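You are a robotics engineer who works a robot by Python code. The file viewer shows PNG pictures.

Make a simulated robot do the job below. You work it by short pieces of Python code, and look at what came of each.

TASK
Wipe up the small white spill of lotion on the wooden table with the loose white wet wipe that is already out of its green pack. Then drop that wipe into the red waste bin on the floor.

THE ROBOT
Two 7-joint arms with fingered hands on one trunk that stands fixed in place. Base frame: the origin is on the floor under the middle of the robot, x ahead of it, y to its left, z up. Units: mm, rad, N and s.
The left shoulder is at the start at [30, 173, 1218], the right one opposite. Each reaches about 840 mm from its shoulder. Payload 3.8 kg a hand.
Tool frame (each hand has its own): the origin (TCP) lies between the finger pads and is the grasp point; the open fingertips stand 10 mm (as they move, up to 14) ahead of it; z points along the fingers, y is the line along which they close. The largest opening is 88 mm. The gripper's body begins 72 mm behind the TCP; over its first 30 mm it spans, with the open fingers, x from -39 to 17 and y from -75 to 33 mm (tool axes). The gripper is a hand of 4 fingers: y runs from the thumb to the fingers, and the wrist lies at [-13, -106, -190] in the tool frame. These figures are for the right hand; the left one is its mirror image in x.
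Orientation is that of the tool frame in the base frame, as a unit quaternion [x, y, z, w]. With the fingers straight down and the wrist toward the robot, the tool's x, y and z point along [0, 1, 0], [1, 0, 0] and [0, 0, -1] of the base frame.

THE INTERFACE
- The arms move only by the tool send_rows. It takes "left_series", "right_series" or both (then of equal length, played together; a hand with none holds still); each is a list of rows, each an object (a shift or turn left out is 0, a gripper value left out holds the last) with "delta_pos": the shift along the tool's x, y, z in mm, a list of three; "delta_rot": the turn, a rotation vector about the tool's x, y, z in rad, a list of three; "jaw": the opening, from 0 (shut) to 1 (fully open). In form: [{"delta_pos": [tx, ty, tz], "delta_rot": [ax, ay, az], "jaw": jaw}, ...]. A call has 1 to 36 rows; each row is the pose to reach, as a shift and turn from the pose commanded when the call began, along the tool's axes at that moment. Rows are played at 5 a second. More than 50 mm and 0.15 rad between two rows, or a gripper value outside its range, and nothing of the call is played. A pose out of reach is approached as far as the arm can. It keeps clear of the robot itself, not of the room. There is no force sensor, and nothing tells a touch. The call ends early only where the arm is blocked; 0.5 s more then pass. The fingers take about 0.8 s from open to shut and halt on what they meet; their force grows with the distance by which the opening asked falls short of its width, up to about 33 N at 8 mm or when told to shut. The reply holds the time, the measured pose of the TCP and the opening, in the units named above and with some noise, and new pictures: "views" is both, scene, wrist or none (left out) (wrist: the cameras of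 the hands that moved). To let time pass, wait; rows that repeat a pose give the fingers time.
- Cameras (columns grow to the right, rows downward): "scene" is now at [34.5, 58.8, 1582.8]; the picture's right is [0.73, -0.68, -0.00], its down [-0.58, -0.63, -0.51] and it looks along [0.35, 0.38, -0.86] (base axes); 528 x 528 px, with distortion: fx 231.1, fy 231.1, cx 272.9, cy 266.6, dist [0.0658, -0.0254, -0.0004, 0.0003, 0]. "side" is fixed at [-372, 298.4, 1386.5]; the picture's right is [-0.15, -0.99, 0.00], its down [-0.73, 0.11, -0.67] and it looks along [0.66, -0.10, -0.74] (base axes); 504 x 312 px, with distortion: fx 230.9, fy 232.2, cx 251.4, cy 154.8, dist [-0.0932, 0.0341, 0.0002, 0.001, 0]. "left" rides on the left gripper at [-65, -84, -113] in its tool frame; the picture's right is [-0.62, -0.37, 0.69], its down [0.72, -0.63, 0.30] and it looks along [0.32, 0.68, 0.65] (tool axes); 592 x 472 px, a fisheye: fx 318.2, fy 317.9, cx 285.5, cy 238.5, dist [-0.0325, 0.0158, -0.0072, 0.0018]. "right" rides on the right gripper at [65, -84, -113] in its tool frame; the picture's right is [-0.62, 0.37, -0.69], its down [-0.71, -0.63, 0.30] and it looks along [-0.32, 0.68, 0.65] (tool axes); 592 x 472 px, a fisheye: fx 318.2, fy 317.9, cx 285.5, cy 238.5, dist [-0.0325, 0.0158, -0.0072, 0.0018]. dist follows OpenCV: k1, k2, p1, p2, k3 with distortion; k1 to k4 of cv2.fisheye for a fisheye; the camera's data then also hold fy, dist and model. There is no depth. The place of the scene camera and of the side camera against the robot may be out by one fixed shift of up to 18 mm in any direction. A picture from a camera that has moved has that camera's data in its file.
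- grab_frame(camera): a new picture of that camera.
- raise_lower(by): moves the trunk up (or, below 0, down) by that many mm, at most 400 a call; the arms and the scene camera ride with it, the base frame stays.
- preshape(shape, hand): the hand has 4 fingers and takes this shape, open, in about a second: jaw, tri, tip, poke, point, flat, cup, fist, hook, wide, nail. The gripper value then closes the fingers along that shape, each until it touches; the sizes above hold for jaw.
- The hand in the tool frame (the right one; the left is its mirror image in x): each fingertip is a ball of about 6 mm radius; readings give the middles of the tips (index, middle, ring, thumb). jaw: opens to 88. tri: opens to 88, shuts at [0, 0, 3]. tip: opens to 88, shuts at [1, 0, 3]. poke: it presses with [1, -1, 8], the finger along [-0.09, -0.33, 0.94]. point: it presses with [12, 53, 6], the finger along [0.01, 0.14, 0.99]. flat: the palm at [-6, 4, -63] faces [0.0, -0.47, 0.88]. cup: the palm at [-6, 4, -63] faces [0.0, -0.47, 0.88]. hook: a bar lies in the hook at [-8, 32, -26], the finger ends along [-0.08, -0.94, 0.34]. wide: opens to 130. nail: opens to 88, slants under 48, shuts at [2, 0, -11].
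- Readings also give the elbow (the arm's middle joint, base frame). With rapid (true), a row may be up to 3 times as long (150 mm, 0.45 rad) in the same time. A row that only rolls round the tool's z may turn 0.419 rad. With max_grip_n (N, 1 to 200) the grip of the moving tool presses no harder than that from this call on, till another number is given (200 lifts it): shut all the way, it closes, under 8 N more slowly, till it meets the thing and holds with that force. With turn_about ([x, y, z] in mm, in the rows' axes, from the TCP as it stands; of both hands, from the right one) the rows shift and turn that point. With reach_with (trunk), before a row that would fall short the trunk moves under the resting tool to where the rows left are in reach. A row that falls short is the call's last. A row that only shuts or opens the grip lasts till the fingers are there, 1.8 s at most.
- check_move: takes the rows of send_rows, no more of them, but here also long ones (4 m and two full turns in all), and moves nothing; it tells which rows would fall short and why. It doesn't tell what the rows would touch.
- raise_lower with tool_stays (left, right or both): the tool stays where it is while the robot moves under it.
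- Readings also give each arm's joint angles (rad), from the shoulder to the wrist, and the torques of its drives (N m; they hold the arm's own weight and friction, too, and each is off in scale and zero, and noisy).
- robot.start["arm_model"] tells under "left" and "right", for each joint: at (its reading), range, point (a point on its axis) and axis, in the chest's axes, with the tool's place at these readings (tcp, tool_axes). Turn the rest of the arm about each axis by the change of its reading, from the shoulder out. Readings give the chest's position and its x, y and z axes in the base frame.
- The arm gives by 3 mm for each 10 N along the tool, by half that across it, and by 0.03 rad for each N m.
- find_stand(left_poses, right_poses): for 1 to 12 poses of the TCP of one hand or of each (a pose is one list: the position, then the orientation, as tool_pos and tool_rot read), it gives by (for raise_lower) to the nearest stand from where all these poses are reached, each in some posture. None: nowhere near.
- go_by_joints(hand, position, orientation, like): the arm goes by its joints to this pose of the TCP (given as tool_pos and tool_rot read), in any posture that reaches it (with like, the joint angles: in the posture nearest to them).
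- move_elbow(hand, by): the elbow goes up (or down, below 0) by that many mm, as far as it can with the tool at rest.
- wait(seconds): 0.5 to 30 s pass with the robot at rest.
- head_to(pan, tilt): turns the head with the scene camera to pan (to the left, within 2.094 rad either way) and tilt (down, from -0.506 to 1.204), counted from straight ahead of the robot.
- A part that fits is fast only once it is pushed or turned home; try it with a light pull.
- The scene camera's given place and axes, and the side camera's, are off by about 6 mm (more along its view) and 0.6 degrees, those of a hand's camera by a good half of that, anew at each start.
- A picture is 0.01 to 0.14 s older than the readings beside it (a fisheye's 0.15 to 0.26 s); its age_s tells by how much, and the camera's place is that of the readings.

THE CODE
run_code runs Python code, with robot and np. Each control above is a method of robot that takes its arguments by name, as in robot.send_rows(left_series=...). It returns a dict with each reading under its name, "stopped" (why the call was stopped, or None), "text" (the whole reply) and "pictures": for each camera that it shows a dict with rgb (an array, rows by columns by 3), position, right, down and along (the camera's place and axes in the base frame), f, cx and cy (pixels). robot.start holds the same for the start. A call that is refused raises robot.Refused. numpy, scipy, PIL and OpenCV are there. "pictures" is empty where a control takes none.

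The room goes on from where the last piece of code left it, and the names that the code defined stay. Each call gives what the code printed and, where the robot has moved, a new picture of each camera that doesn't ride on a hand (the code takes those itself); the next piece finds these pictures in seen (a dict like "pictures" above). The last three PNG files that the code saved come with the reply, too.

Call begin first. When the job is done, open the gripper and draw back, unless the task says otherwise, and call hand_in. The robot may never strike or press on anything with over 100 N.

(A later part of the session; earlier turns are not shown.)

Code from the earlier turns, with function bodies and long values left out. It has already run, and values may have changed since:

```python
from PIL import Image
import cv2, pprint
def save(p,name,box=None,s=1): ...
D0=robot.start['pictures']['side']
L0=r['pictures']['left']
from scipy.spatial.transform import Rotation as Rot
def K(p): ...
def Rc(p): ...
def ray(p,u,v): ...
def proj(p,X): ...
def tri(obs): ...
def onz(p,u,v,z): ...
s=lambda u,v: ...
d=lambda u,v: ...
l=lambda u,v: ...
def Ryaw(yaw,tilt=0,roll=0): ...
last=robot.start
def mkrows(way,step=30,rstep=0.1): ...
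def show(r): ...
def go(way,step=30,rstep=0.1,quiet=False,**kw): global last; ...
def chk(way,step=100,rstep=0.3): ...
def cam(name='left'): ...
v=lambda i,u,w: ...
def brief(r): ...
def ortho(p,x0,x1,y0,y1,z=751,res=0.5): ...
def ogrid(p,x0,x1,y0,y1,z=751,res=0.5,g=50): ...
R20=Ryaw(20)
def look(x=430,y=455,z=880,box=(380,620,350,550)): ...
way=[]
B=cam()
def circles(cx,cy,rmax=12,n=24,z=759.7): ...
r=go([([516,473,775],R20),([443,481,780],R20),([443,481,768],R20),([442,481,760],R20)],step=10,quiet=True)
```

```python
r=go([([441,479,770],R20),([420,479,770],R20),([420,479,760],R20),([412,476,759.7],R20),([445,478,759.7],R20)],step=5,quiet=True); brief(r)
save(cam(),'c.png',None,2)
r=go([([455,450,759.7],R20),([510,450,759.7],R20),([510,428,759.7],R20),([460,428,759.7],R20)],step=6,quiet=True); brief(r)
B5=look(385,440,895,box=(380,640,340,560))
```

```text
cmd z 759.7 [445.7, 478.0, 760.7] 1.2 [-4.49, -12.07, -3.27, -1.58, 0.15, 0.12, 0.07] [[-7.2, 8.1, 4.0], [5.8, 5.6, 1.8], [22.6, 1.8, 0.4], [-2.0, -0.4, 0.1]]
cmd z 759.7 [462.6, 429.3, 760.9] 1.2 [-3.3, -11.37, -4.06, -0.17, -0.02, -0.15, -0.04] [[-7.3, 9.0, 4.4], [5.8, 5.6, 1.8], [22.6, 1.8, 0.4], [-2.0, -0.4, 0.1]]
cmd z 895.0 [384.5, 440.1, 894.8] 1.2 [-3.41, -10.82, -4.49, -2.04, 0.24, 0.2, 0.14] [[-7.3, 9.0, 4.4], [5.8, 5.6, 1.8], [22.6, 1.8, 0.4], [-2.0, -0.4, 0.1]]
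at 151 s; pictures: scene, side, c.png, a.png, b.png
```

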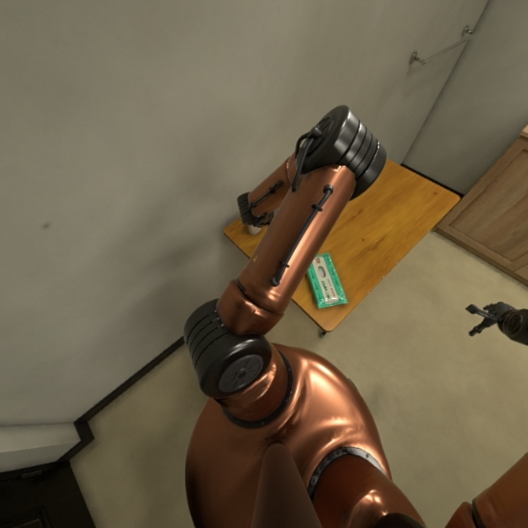

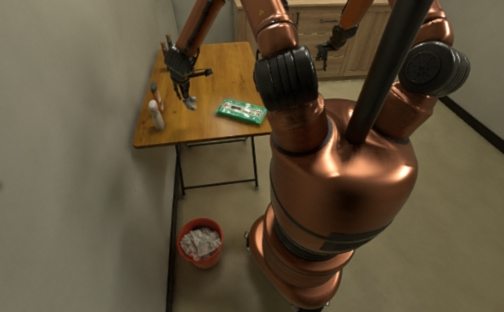

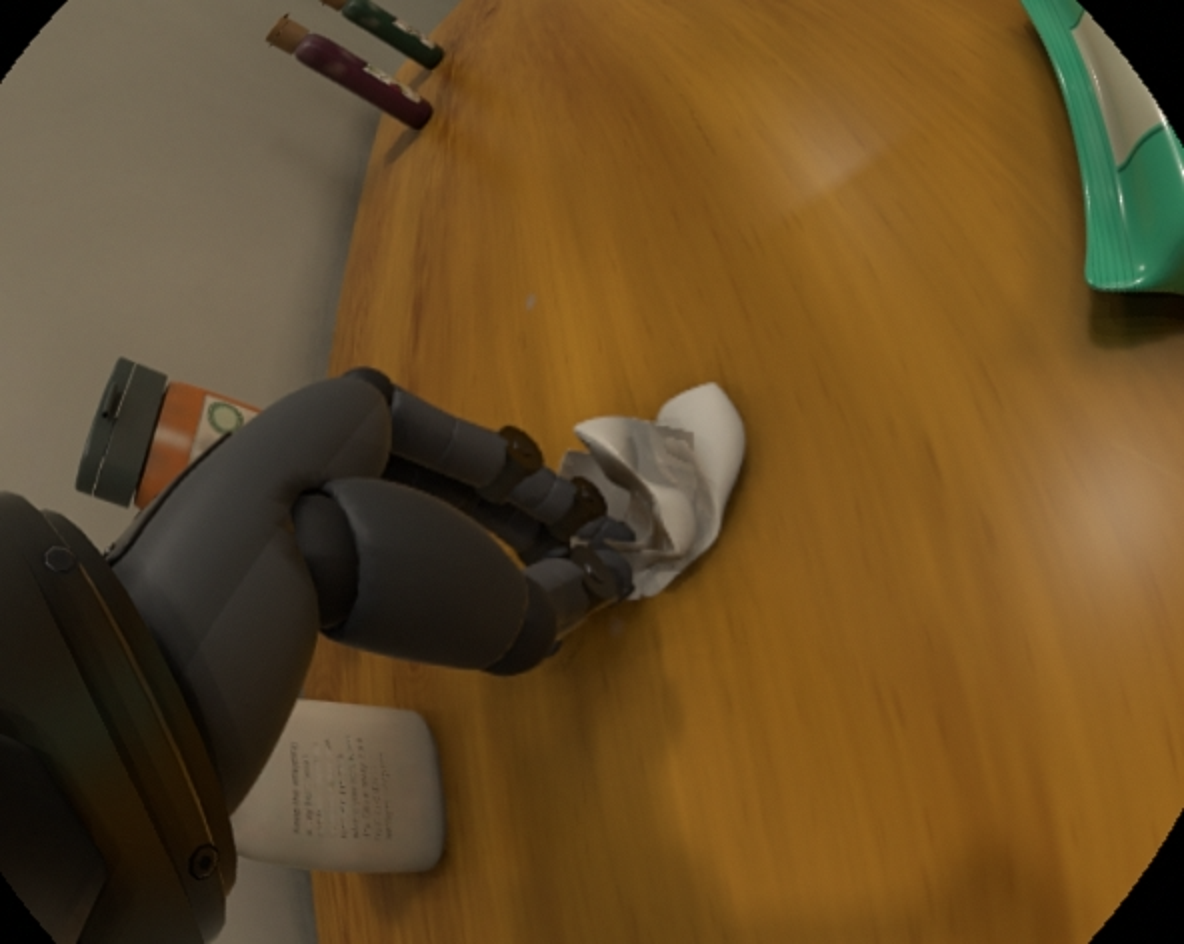

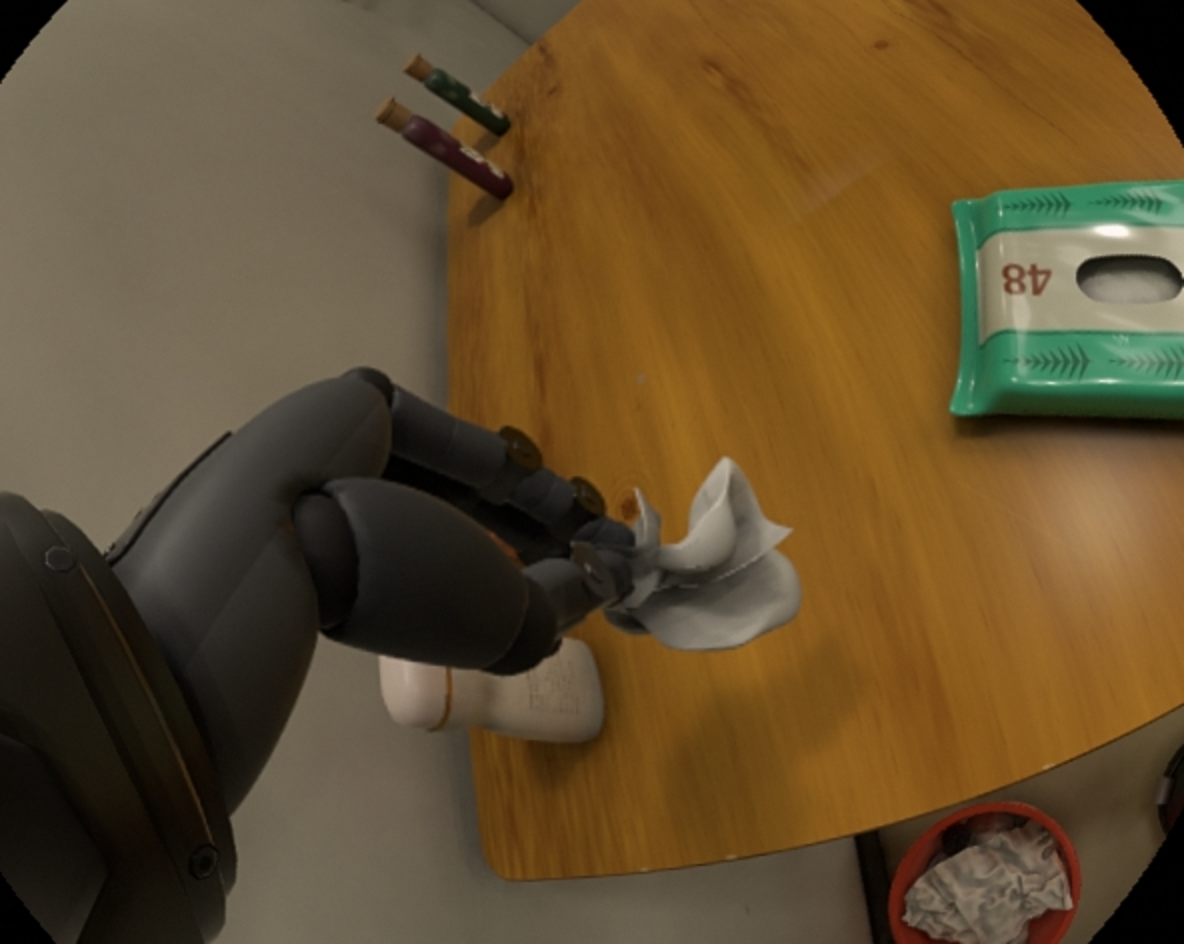

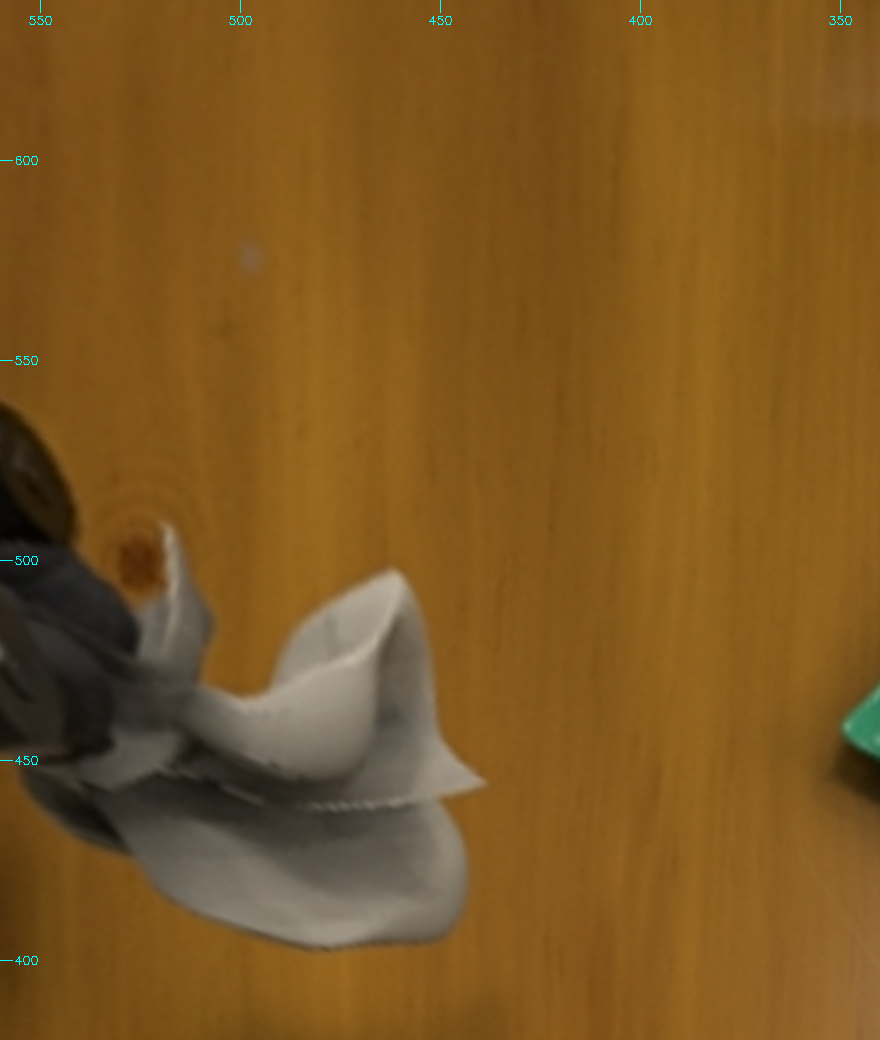

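```python
def boost(p,box=(360,660,340,560),res=0.4):
    im=ogrid(p,*box,res=res); f=im.astype(float)
    ratio=cv2.GaussianBlur(f[...,2]/(f[...,0]+1),(0,0),1.5)
    g=np.clip((ratio-0.12)/0.25,0,1)*255
    return np.hstack([im,np.repeat(g[...,None],3,2).astype(np.uint8)])
go([([330,410,890],R20)],step=15,quiet=True); robot.wait(seconds=0.5); B6=cam()
go([([470,390,880],Ryaw(45))],step=15,rstep=0.06,quiet=True); robot.wait(seconds=0.5); B7=cam(); brief(last)
Image.fromarray(boost(B5)).save('a.png');Image.fromarray(boost(B6)).save('b.png');Image.fromarray(boost(B7)).save('c.png')
```

```text
cmd z 880.0 [470.6, 390.8, 878.7] 1.1 [-4.48, -11.6, -4.79, -1.85, 0.28, 0.21, 0.05] [[-7.3, 9.0, 4.4], [5.8, 5.6, 1.8], [22.6, 1.8, 0.4], [-2.0, -0.4, 0.1]]
at 157 s; pictures: scene, side, a.png, b.png, c.png
```

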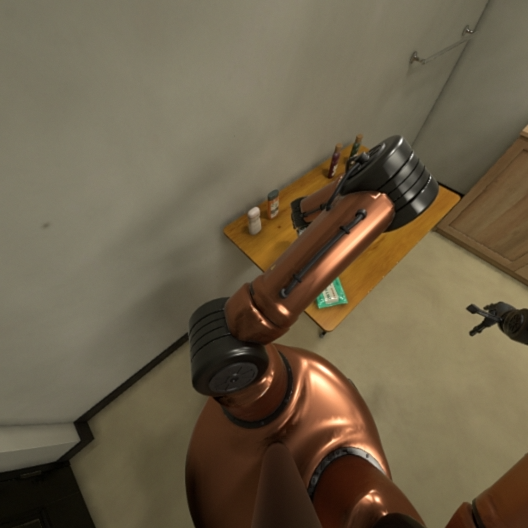

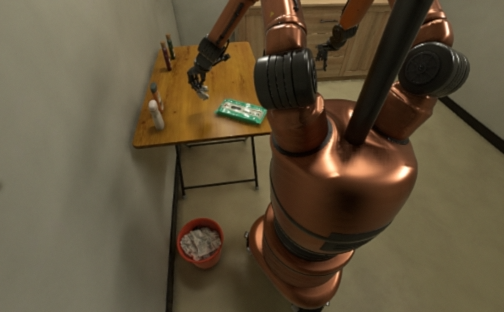

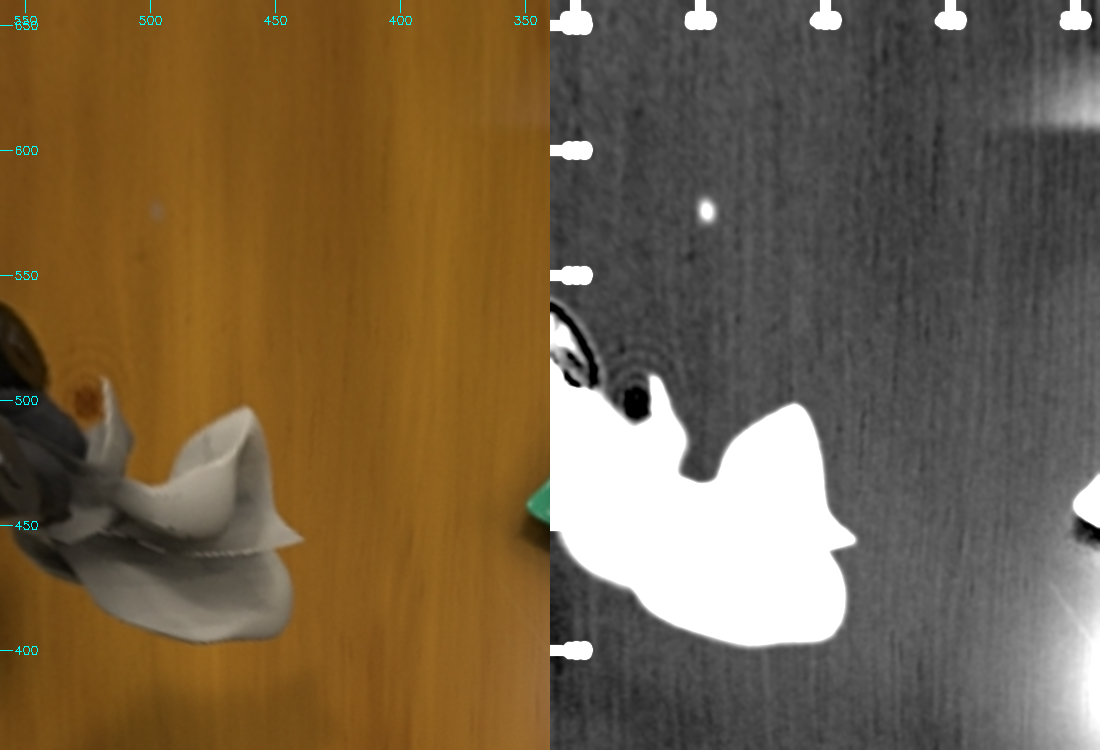

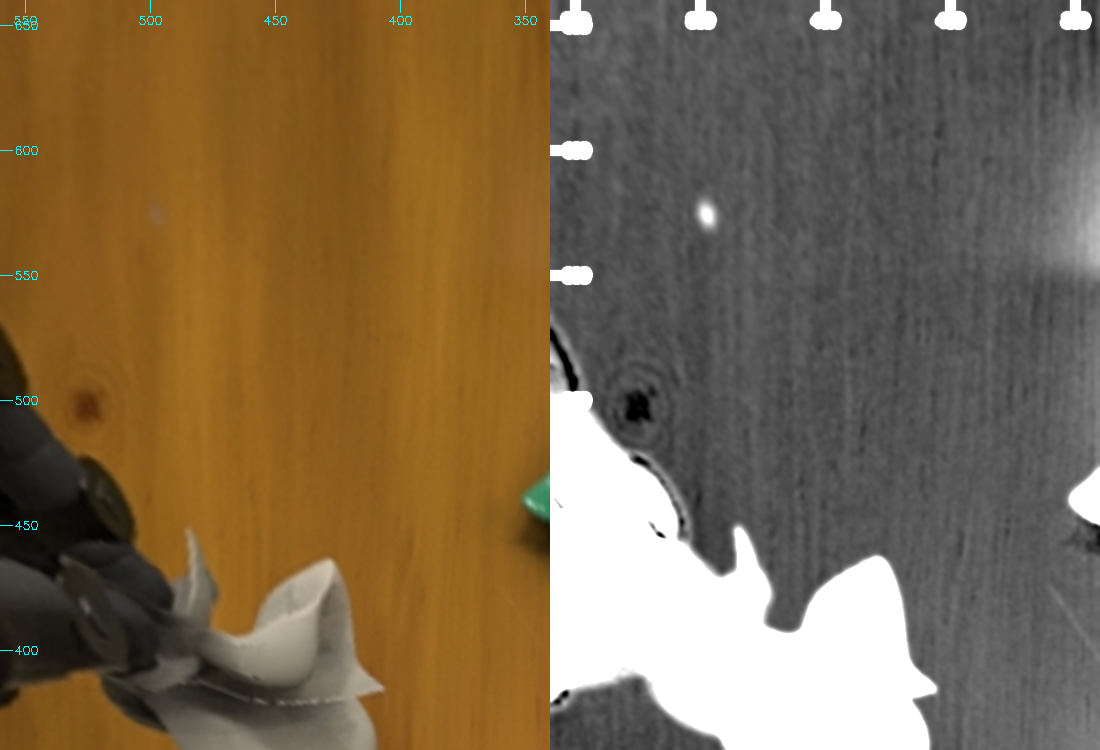

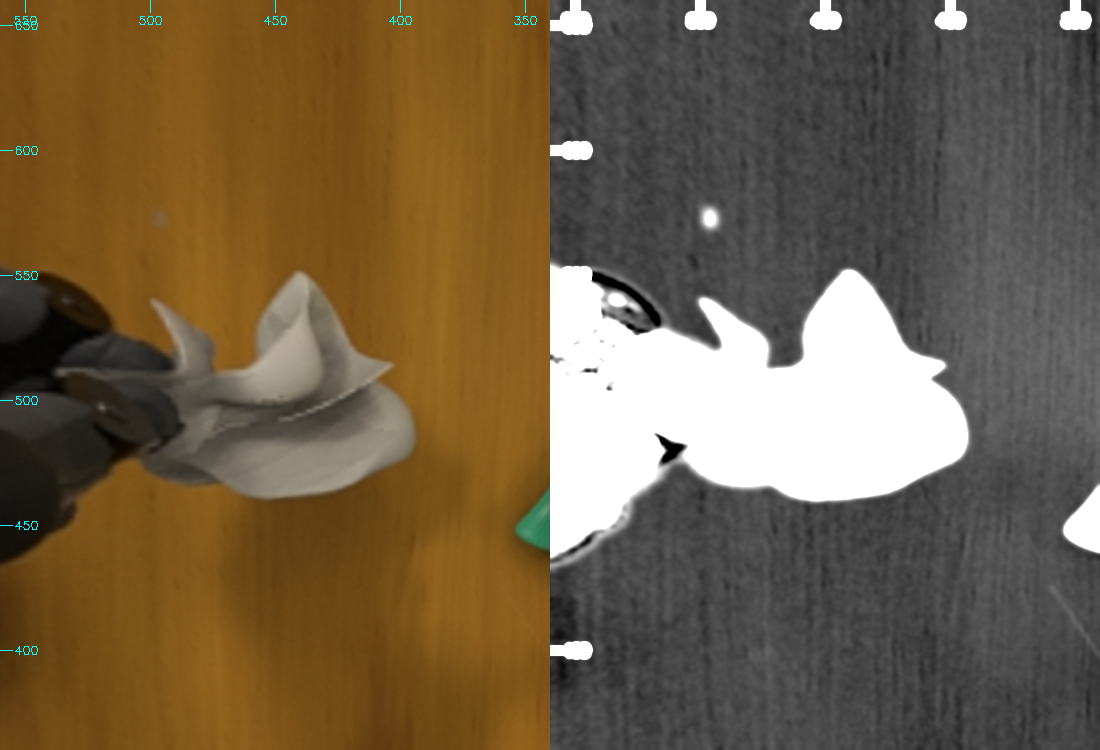

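```python
R30=Ryaw(30)
r=go([([560,485,880],R20),([568,494,830],R20),([578,496,790],R20),([578,496,768],R20),([577,496,760],R20)],step=14,rstep=0.06,quiet=True); brief(r)
circles(575,495,rmax=9)
save(cam(),'c.png',None,2)
r=go([([575,495,800],R20),([570,480,880],R20),([440,430,890],R20)],step=18,quiet=True); robot.wait(seconds=2); B8=cam(); brief(r)
save(B8,'a.png',None,2); Image.fromarray(boost(B8,(400,700,340,560))).save('b.png')
```

```text
cmd z 760.0 [579.5, 495.8, 762.9] 1.1 [-3.69, -15.86, -2.56, -2.78, 0.13, -0.12, -0.03] [[-7.3, 9.0, 4.4], [5.8, 5.6, 1.8], [22.6, 1.8, 0.4], [-2.0, -0.4, 0.1]]
cmd z 759.7 [577.8, 494.4, 760.6] 1.1 [-4.07, -15.42, -2.46, -2.31, -0.03, -0.08, 0.03] [[-7.3, 9.0, 4.4], [5.8, 5.6, 1.8], [22.6, 1.8, 0.4], [-2.0, -0.4, 0.1]]
cmd z 890.0 [439.6, 431.4, 889.0] 1.1 [-3.64, -11.81, -2.89, -2.28, 0.14, 0.24, 0.15] [[-7.3, 9.0, 4.4], [5.8, 5.6, 1.8], [22.6, 1.8, 0.4], [-2.0, -0.4, 0.1]]
at 174 s; pictures: scene, side, c.png, a.png, b.png
```

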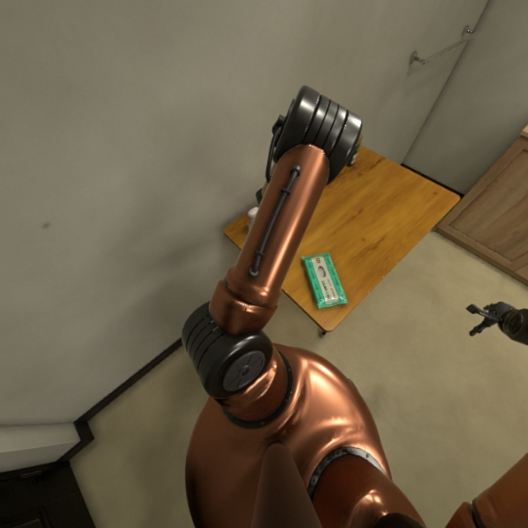

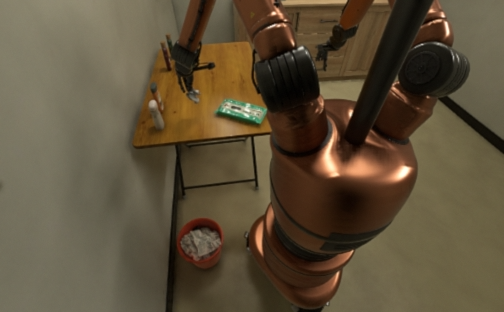

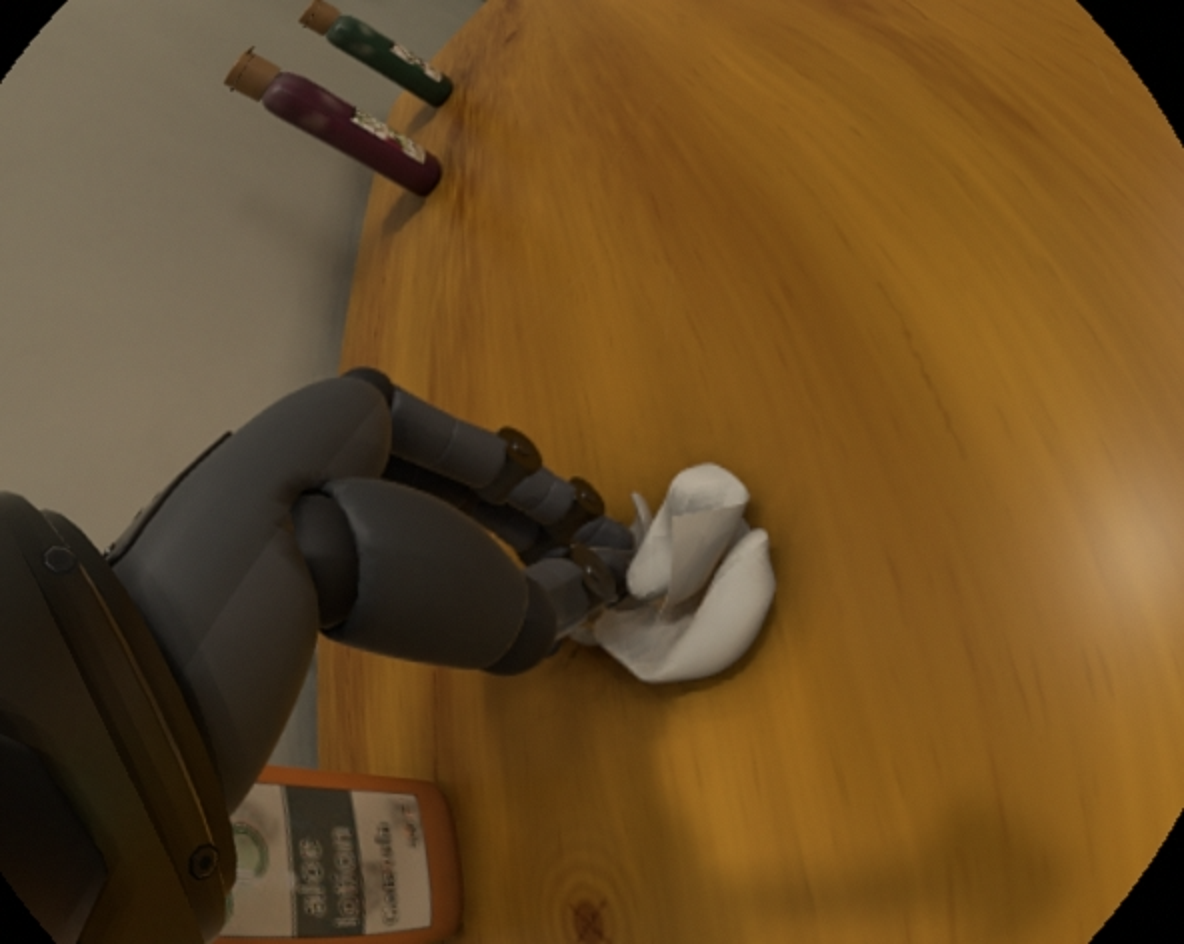

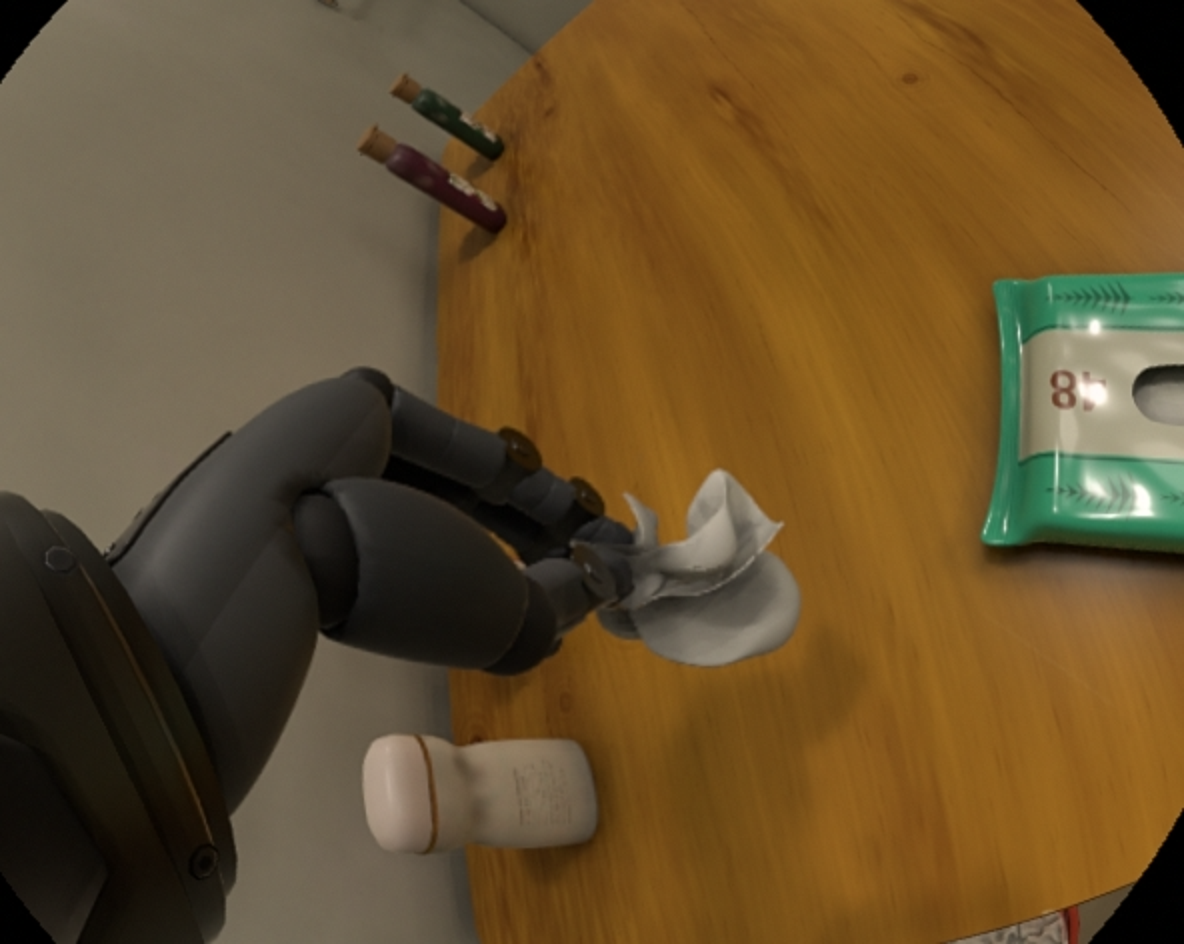

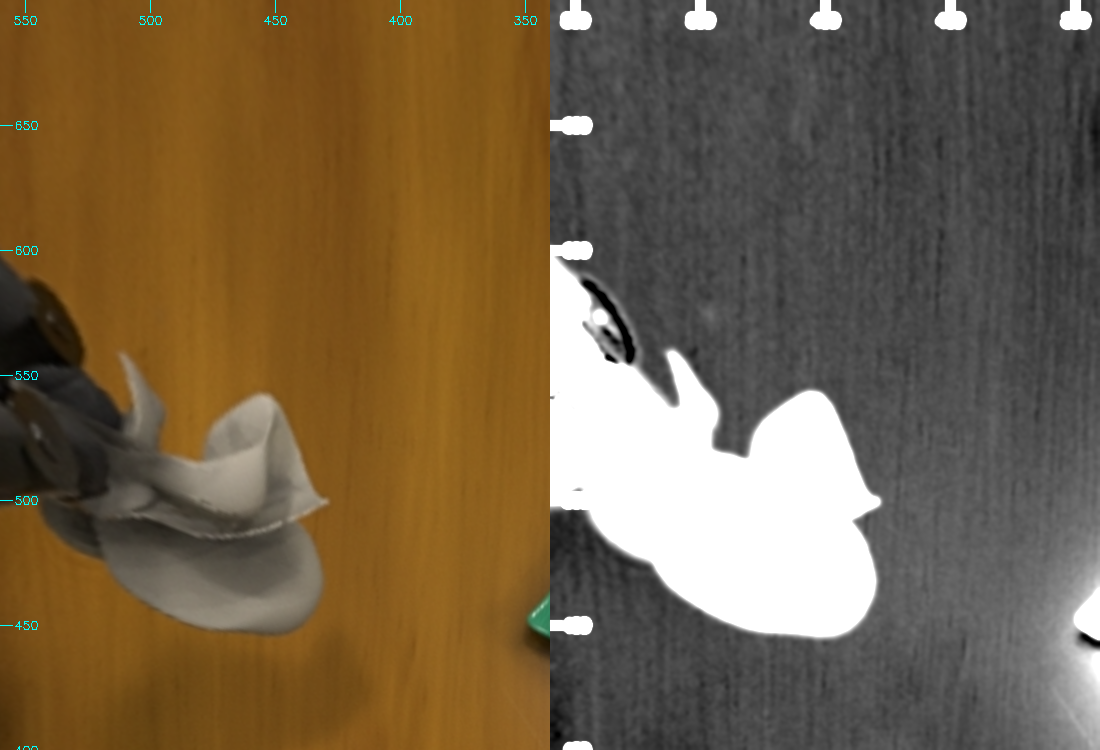

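```python
from scipy.optimize import least_squares
def rimpts(p,box):
    f=p['rgb'].astype(float); m=((f[...,0]>1.9*f[...,1])&(f[...,0]>70)&(f[...,0]>2.2*f[...,2])&(f[...,2]>0.5*f[...,1])).astype(np.uint8)
    mm=np.zeros_like(m); mm[box[1]:box[3],box[0]:box[2]]=m[box[1]:box[3],box[0]:box[2]]
    return cv2.convexHull(cv2.findNonZero(mm))[:,0].astype(float)
hl=rimpts(L0,(480,345,592,465))
hd=np.array([d(u,w)[1:] for u,w in [(268,885),(290,825),(330,799),(375,791),(420,805),(448,845),(453,880),(440,925),(400,962),(350,972),(300,952),(275,920)]])
def res(x):
    out=[]
    for p,h in ((L0,hl),(D0,hd)):
        e=np.array([np.linalg.norm(onz(p,u,w,x[2])[:2]-x[:2])-x[3] for u,w in h]); out+=list(e/np.sqrt(len(h)))
    return out
fit=least_squares(res,[127,494,230,110]); print(fit.x,np.linalg.norm(fit.fun))
print('wall/floor',onz(*l(950,830),0),onz(*d(262,800),0),onz(*d(255,1000),0))
print('base',onz(*d(548,890),30),onz(*d(562,850),150))
R90=Ryaw(90)
q=lambda R:Rot.from_matrix(R).as_quat().tolist()
for z in (450,380,330):
    print(z,robot.find_stand(left_poses=[[127,494,z]+q(R90)])['text'])
chk([([300,440,890],Ryaw(40)),([200,480,860],Ryaw(70)),([130,494,750],R90),([130,494,600],R90)],step=50,rstep=0.15)
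```

```text
[126.676 492.684 237.849 118.919] 3.498896210648993
wall/floor [201.465 692.743   0.   ] [379.954 692.9     0.   ] [ 64.74  685.269   0.   ]
base [156.159 249.094  30.   ] [163.205 226.388 150.   ]
450 by: -100.0
380 by: -100.0
330 by: -100.0
left hand would fall short: row 11, 12, 13 (row 11: joint 2, 5 at its end (1 is at the shoulder); short by 30.0 mm and 0.0 rad; another posture of the arm reaches the last pose; with reach_with the robot looks for a place from which the rows are in reach)
left fingertips at the last pose, as now bent (base frame): [[138.0, 504.0, 595.0], [125.0, 501.0, 597.0], [108.0, 496.0, 599.0], [133.0, 495.0, 599.0]]
at 175 s; pictures: scene, side
```

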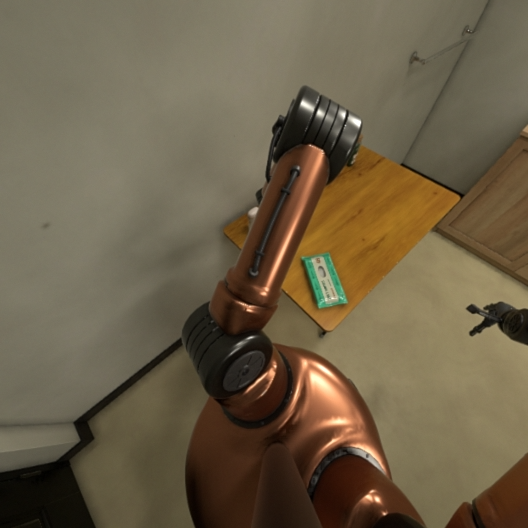

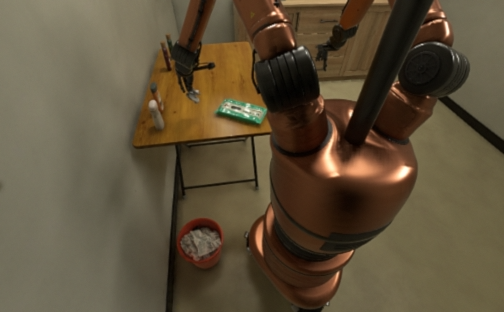

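```python
AM=robot.start['arm_model']['left']; AT=np.array(AM['at']); AX=np.array(AM['axis']); PT=np.array(AM['point']); RG=np.array(AM['range'])
def fk(qv,cz):
    R=np.eye(3); t=np.zeros(3); pts=[]
    for i in range(7):
        pts.append(R@PT[i]+t)
        Ri=Rot.from_rotvec(AX[i]/np.linalg.norm(AX[i])*(qv[i]-AT[i])).as_matrix()
        t=t+R@(PT[i]-Ri@PT[i]); R=R@Ri
    c=np.array([0.5,0.3,cz])
    return R@np.array(AM['tcp'])+t+c, R@np.array(AM['tool_axes']).T, np.array(pts)+c
qn=np.array(last['left_joint angles']); print(qn,last['left_elbow'],last['chest position']); print(fk(qn,last['chest position'][2]))
def ik(p,R,cz,q0,w=0.5):
    def f(x):
        a,b,_=fk(x,cz); return np.r_[(a-p),200*Rot.from_matrix(b@R.T).as_rotvec(),w*(x-q0)]
    s_=least_squares(f,np.clip(q0,RG[:,0]+.01,RG[:,1]-.01),bounds=(RG[:,0],RG[:,1])); return s_.x,np.linalg.norm(s_.fun[:6])
rng=np.random.default_rng(0)
for yaw in (0,45,90):
    print('yaw',yaw); sols=[]
    for k in range(14):
        x,e=ik(np.array([127,493,380.]),Ryaw(yaw),1000,rng.uniform(RG[:,0],RG[:,1]))
        if e<1: sols.append(x)
    for x in sorted(sols,key=lambda x:x[2]): print(x,fk(x,1000)[2][3].round())
```

```text
[-0.07   0.815 -0.956  2.026  2.253  0.557 -2.297] [282.1, 255.9, 1328.2] [-0.1, 0.8, 1141.7]
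(array([441.07 , 429.842, 889.295]), array([[-0.34 ,  0.94 ,  0.005],
       [ 0.94 ,  0.34 ,  0.003],
       [ 0.001,  0.006, -1.   ]]), array([[  30.2  ,  119.4  ,  993.4  ],
       [  30.145,  173.573, 1142.01 ],
       [ 100.295,  191.724, 1206.007],
       [ 280.119,  255.129, 1331.868],
       [ 318.659,  313.534, 1258.061],
       [ 336.172,  405.112, 1078.528],
       [ 376.122,  419.615, 1022.831]]))
yaw 0
[ 1.031  1.817 -0.917  1.256 -0.819 -1.286  0.29 ] [164. 401. 812.]
[ 1.504  1.539 -0.13   1.256 -1.474 -0.746  0.009] [ 47. 468. 866.]
[ 1.53   1.537 -0.091  1.256 -1.508 -0.718  0.006] [ 40. 469. 867.]
[ 1.882  1.6    0.444  1.256 -2.214 -0.346  0.223] [-54. 451. 855.]
[ 2.011  1.679  0.655  1.255 -2.862 -0.252  0.679] [-85. 431. 840.]
yaw 45
[ 0.915  1.788 -0.748  1.514 -0.256 -1.151  0.54 ] [200. 385. 822.]
[ 0.958  1.752 -0.693  1.514  2.853  1.135 -2.665] [191. 397. 829.]
[ 0.979  1.735 -0.666  1.514  2.837  1.126 -2.696] [187. 402. 832.]
[ 1.051  1.684 -0.577  1.514  2.788  1.096 -2.794] [171. 418. 841.]
[ 1.284  1.575 -0.297  1.514 -0.479 -0.983  0.054] [111. 455. 860.]
[ 1.359  1.555 -0.208  1.514 -0.511 -0.944 -0.036] [ 91. 461. 864.]
[1.988 1.662 0.533 1.514 2.577 0.561 2.232] [-82. 433. 842.]
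[2.109 1.745 0.683 1.514 2.66  0.481 1.958] [-111.  408.  826.]
[ 2.251  1.882  0.87   1.514 -0.274 -0.403 -1.642] [-137.  367.  801.]
yaw 90
[ 0.451  2.059 -0.979  1.577  0.276 -0.65   1.459] [265. 253. 792.]
[ 0.457  2.052 -0.972  1.576 -2.862  0.653 -1.699] [266. 256. 793.]
[ 0.457  2.051 -0.972  1.576 -2.862  0.653 -1.7  ] [266. 256. 793.]
[ 1.001  1.626 -0.358  1.577  0.323 -0.894  0.431] [192. 416. 858.]
[ 1.353  1.565  0.021  1.577  0.231 -1.001 -0.025] [101. 458. 861.]
[ 1.743  1.658  0.442  1.577  0.081 -1.069 -0.52 ] [ -9. 450. 835.]
[ 2.217  2.059  0.98   1.577 -0.168 -1.04  -1.271] [-112.  339.  760.]
at 175 s; pictures: none, as the robot has not moved
```

```python
def sim(way,cz,q0,verbose=True):
    rows,poses=mkrows(way,20,0.06); x=q0.copy(); out=[]
    for p,R in poses:
        x,e=ik(p,R,cz,x); out.append((p,x,e,fk(x,cz)[2]))
    if verbose:
        for p,x,e,pts in out[::5]+[out[-1]]: print(p.round(),x.round(2),round(e,1),'elbow',pts[3].round(),'wrist',pts[5].round())
    return out
for yaw,tilt,roll in ((20,0,0),(30,0,0),(20,-15,0),(30,-10,0)):
    R=Ryaw(yaw,tilt,roll); print(yaw,tilt,roll,R[:,2])
    way=[([330,450,900],R20),([190,490,880],R),([140,493,760],R),([127,493,540],R)]
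    sim(way,1141,qn); chk(way,step=40,rstep=0.12)
```

```text
20 0 0 [ 0.  0. -1.]
[422. 433. 892.] [-0.07  0.79 -0.98  2.08  2.24  0.59 -2.33] 0.0 elbow [ 274.  259. 1337.] wrist [ 318.  409. 1082.]
[330. 450. 900.] [ 0.    0.69 -1.1   2.28  2.19  0.77 -2.5 ] 0.0 elbow [ 248.  286. 1354.] wrist [ 226.  426. 1090.]
[242. 475. 888.] [ 0.24  0.7  -1.15  2.35  2.08  0.99 -2.64] 0.0 elbow [ 234.  334. 1337.] wrist [ 139.  451. 1077.]
[176. 491. 846.] [ 0.54  0.83 -1.08  2.32  2.06  1.2  -2.78] 0.0 elbow [ 228.  390. 1280.] wrist [  72.  466. 1036.]
[140. 493. 760.] [ 0.78  1.1  -0.92  2.17  2.2   1.34 -2.9 ] 0.0 elbow [ 221.  433. 1183.] wrist [ 36. 469. 950.]
[135. 493. 668.] [ 0.9   1.34 -0.79  1.94  2.34  1.32 -2.92] 0.0 elbow [ 208.  441. 1098.] wrist [ 31. 469. 858.]
[129. 493. 577.] [ 1.01  1.57 -0.71  1.63  2.42  1.24 -2.91] 0.0 elbow [ 181.  434. 1020.] wrist [ 25. 469. 767.]
[127. 493. 540.] [ 1.06  1.66 -0.7   1.48  2.44  1.19 -2.89] 0.0 elbow [166. 426. 990.] wrist [ 23. 469. 730.]
every row is in reach
left fingertips at the last pose, as now bent (base frame): [[139.0, 490.0, 535.0], [132.0, 501.0, 537.0], [121.0, 516.0, 539.0], [129.0, 492.0, 539.0]]
30 0 0 [ 0.  0. -1.]
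[422. 433. 892.] [-0.07  0.79 -0.98  2.08  2.24  0.59 -2.33] 0.0 elbow [ 274.  259. 1337.] wrist [ 318.  409. 1082.]
[330. 450. 900.] [ 0.    0.69 -1.1   2.28  2.19  0.77 -2.5 ] 0.0 elbow [ 248.  286. 1354.] wrist [ 226.  426. 1090.]
[242. 475. 888.] [ 0.21  0.7  -1.16  2.39  2.18  0.96 -2.61] 0.0 elbow [ 237.  327. 1339.] wrist [ 142.  439. 1077.]
[176. 491. 846.] [ 0.5   0.84 -1.08  2.37  2.21  1.17 -2.71] 0.0 elbow [ 235.  382. 1282.] wrist [  78.  449. 1036.]
[140. 493. 760.] [ 0.74  1.11 -0.92  2.23  2.35  1.33 -2.81] 0.0 elbow [ 231.  425. 1181.] wrist [ 42. 451. 950.]
[135. 493. 668.] [ 0.86  1.35 -0.79  2.    2.49  1.33 -2.83] 0.0 elbow [ 219.  433. 1095.] wrist [ 37. 451. 858.]
[129. 493. 577.] [ 0.97  1.58 -0.71  1.68  2.58  1.24 -2.83] 0.0 elbow [ 192.  426. 1018.] wrist [ 31. 451. 767.]
[127. 493. 540.] [ 1.02  1.67 -0.69  1.53  2.6   1.19 -2.82] 0.0 elbow [177. 419. 988.] wrist [ 29. 451. 730.]
every row is in reach
left fingertips at the last pose, as now bent (base frame): [[139.0, 492.0, 535.0], [130.0, 502.0, 537.0], [117.0, 514.0, 539.0], [129.0, 492.0, 539.0]]
20 -15 0 [ 0.243  0.089 -0.966]
[422. 433. 892.] [-0.07  0.79 -0.98  2.08  2.24  0.59 -2.33] 0.0 elbow [ 274.  259. 1337.] wrist [ 318.  409. 1082.]
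[330. 450. 900.] [ 0.    0.69 -1.1   2.28  2.19  0.77 -2.5 ] 0.0 elbow [ 248.  286. 1354.] wrist [ 226.  426. 1090.]
[242. 475. 888.] [ 0.35  0.75 -1.1   2.4   2.18  1.24 -2.78] 0.0 elbow [ 235.  354. 1316.] wrist [ 111.  441. 1058.]
[176. 491. 846.] [ 0.73  0.93 -0.99  2.33  2.15  1.58 -2.95] 0.0 elbow [ 211.  425. 1238.] wrist [  29.  451. 1002.]
[140. 493. 760.] [ 0.93  1.21 -0.87  2.14  2.25  1.69 -3.  ] 0.0 elbow [ 195.  453. 1138.] wrist [ -7. 453. 916.]
[135. 493. 668.] [ 1.03  1.44 -0.76  1.87  2.38  1.64 -3.  ] 0.0 elbow [ 176.  451. 1058.] wrist [-12. 453. 824.]
[129. 493. 577.] [ 1.14  1.66 -0.69  1.53  2.45  1.52 -2.97] 0.0 elbow [143. 435. 985.] wrist [-17. 453. 733.]
[127. 493. 540.] [ 1.19  1.76 -0.68  1.35  2.47  1.46 -2.95] 0.0 elbow [125. 423. 957.] wrist [-20. 453. 696.]
every row is in reach
left fingertips at the last pose, as now bent (base frame): [[140.0, 490.0, 537.0], [132.0, 501.0, 538.0], [121.0, 516.0, 539.0], [129.0, 492.0, 539.0]]
30 -10 0 [ 0.15   0.087 -0.985]
[422. 433. 892.] [-0.07  0.79 -0.98  2.08  2.24  0.59 -2.33] 0.0 elbow [ 274.  259. 1337.] wrist [ 318.  409. 1082.]
[330. 450. 900.] [ 0.    0.69 -1.1   2.28  2.19  0.77 -2.5 ] 0.0 elbow [ 248.  286. 1354.] wrist [ 226.  426. 1090.]
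[242. 475. 888.] [ 0.27  0.73 -1.13  2.43  2.27  1.13 -2.71] 0.0 elbow [ 240.  338. 1325.] wrist [ 124.  430. 1065.]
[176. 491. 846.] [ 0.62  0.9  -1.02  2.41  2.3   1.44 -2.83] 0.0 elbow [ 228.  404. 1254.] wrist [  50.  433. 1014.]
[140. 493. 760.] [ 0.85  1.17 -0.86  2.23  2.4   1.57 -2.9 ] 0.0 elbow [ 212.  442. 1154.] wrist [ 15. 435. 929.]
[135. 493. 668.] [ 0.96  1.4  -0.74  1.97  2.53  1.54 -2.92] 0.0 elbow [ 195.  444. 1072.] wrist [  9. 435. 837.]
[129. 493. 577.] [ 1.07  1.63 -0.67  1.64  2.6   1.43 -2.91] 0.0 elbow [165. 431. 998.] wrist [  4. 435. 745.]
[127. 493. 540.] [ 1.12  1.72 -0.65  1.48  2.62  1.37 -2.9 ] 0.0 elbow [149. 421. 969.] wrist [  2. 435. 709.]
every row is in reach
left fingertips at the last pose, as now bent (base frame): [[140.0, 492.0, 536.0], [130.0, 502.0, 538.0], [117.0, 514.0, 539.0], [129.0, 492.0, 539.0]]
at 175 s; pictures: scene, side
```

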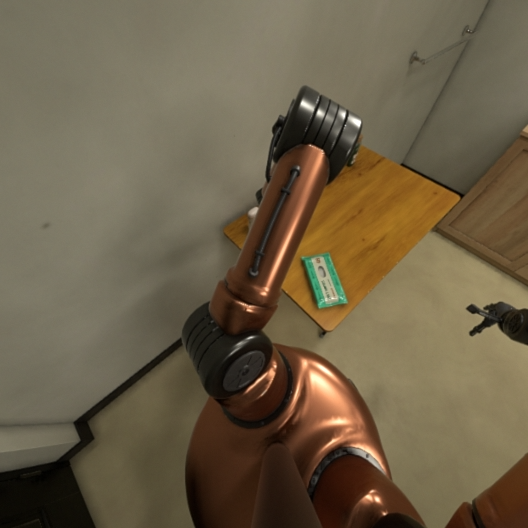

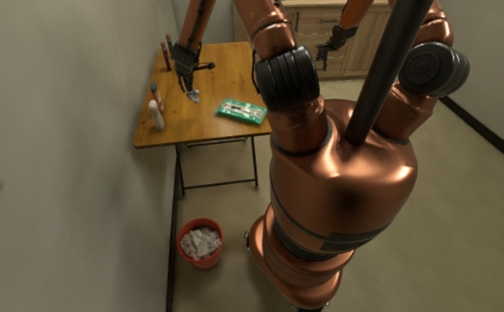

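```python
r=go([([330,450,900],R20),([270,465,900],R20)],step=15); robot.wait(seconds=0.5); B9=cam()
save(B9,'a.png',None,2); Image.fromarray(boost(B9,(300,720,300,620),0.6)).save('b.png')
```

```text
t 177.7 stopped None pos [270.8, 464.7, 899.0] cmd [270. 465. 900.] rot err [ 0.    -0.003 -0.001] w 1.1
 q [0.14, 0.661, -1.15, 2.353, 2.11, 0.904, -2.602] tau [-2.77, -9.25, -3.05, -1.65, 0.24, 0.33, 0.15] elbow [234.7, 317.4, 1355.1] chest [-0.6, 0.6, 1143.0]
at 178 s; pictures: scene, side, a.png, b.png
```

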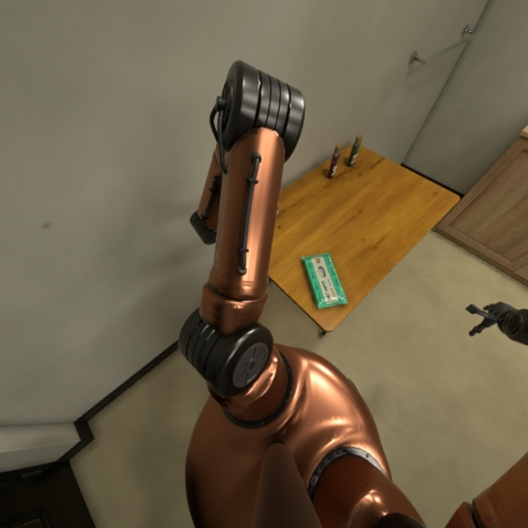

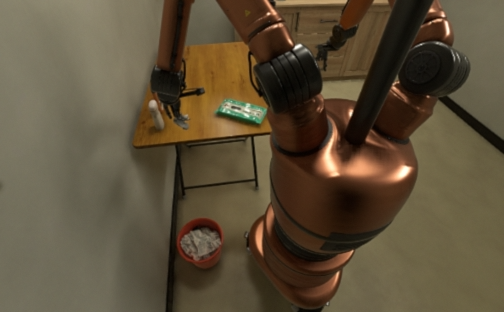

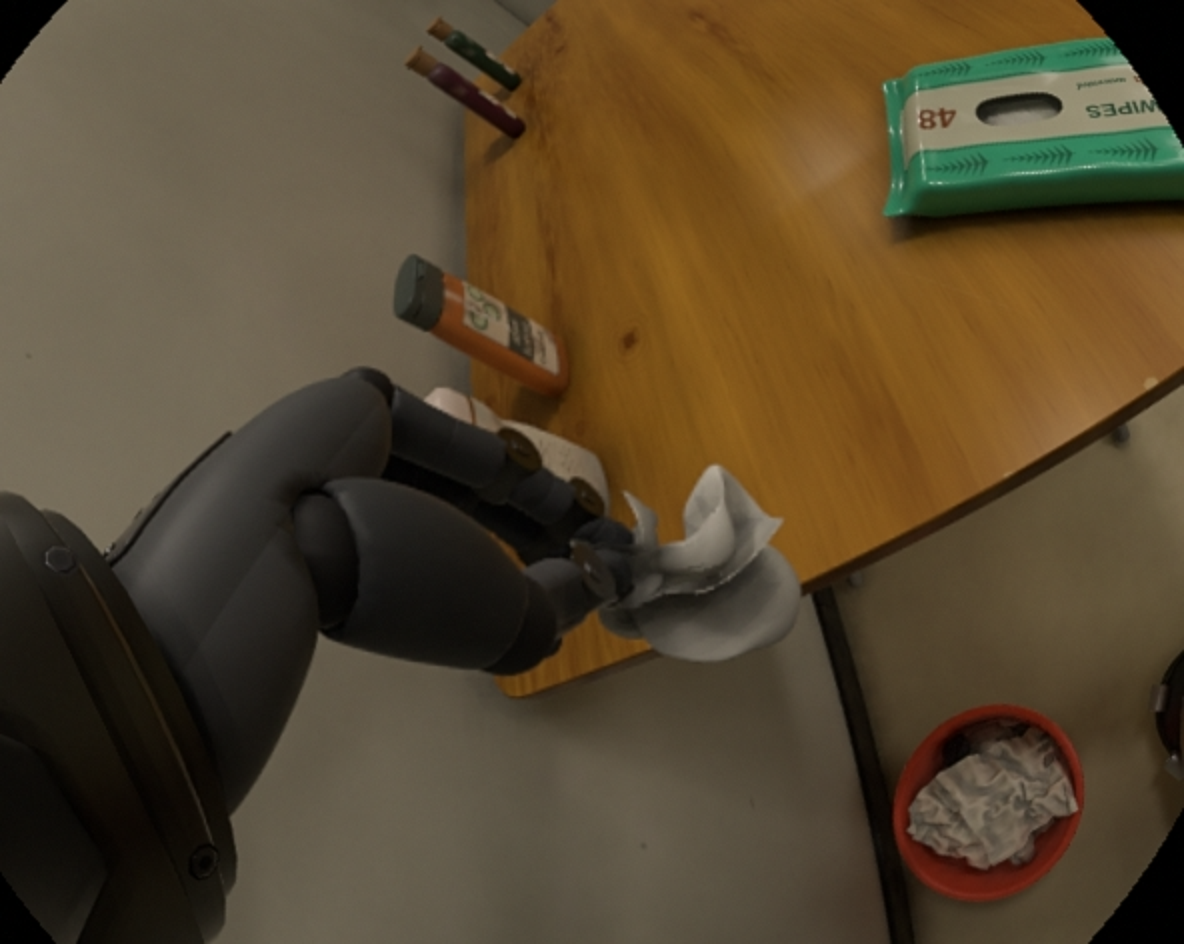

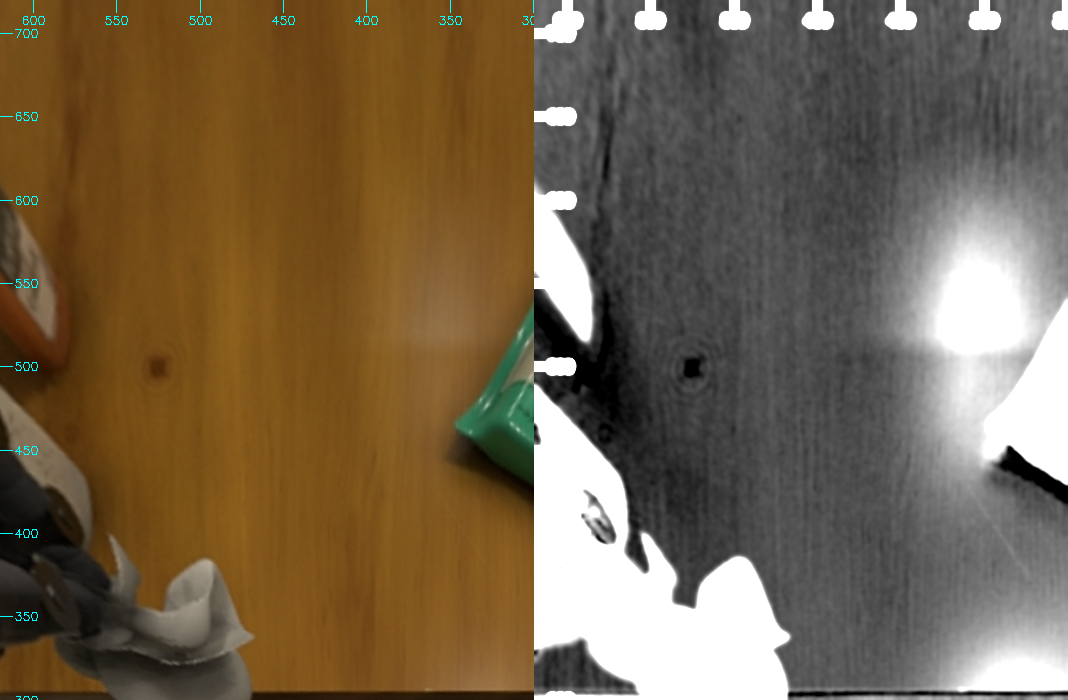

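```python
r=go([([190,490,880],R30),([140,493,760],R30)],step=18,rstep=0.06)
r=go([([127,493,560],R30)],step=18); robot.wait(seconds=0.5)
C1=cam(); save(C1,'a.png',None,2); save(cam('side'),'b.png',(110,20,310,290),4)
```

```text
t 182.7 stopped None pos [141.6, 493.9, 758.5] cmd [140. 493. 760.] rot err [ 0.002 -0.008 -0.   ] w 1.1
 q [0.752, 1.117, -0.908, 2.222, 2.353, 1.339, -2.812] tau [-1.58, -12.7, -4.29, 0.44, 0.11, 0.36, 0.15] elbow [230.1, 427.5, 1177.0] chest [-0.6, 0.5, 1143.0]
t 185.7 stopped None pos [128.3, 494.5, 559.1] cmd [127. 493. 560.] rot err [ 0.004 -0.005 -0.   ] w 1.1
 q [0.998, 1.63, -0.7, 1.602, 2.59, 1.222, -2.819] tau [-1.4, -12.95, -3.52, 1.09, 0.21, 0.52, 0.06] elbow [184.4, 421.3, 1001.5] chest [-0.6, 0.6, 1143.0]
at 187 s; pictures: scene, side, a.png, b.png
```

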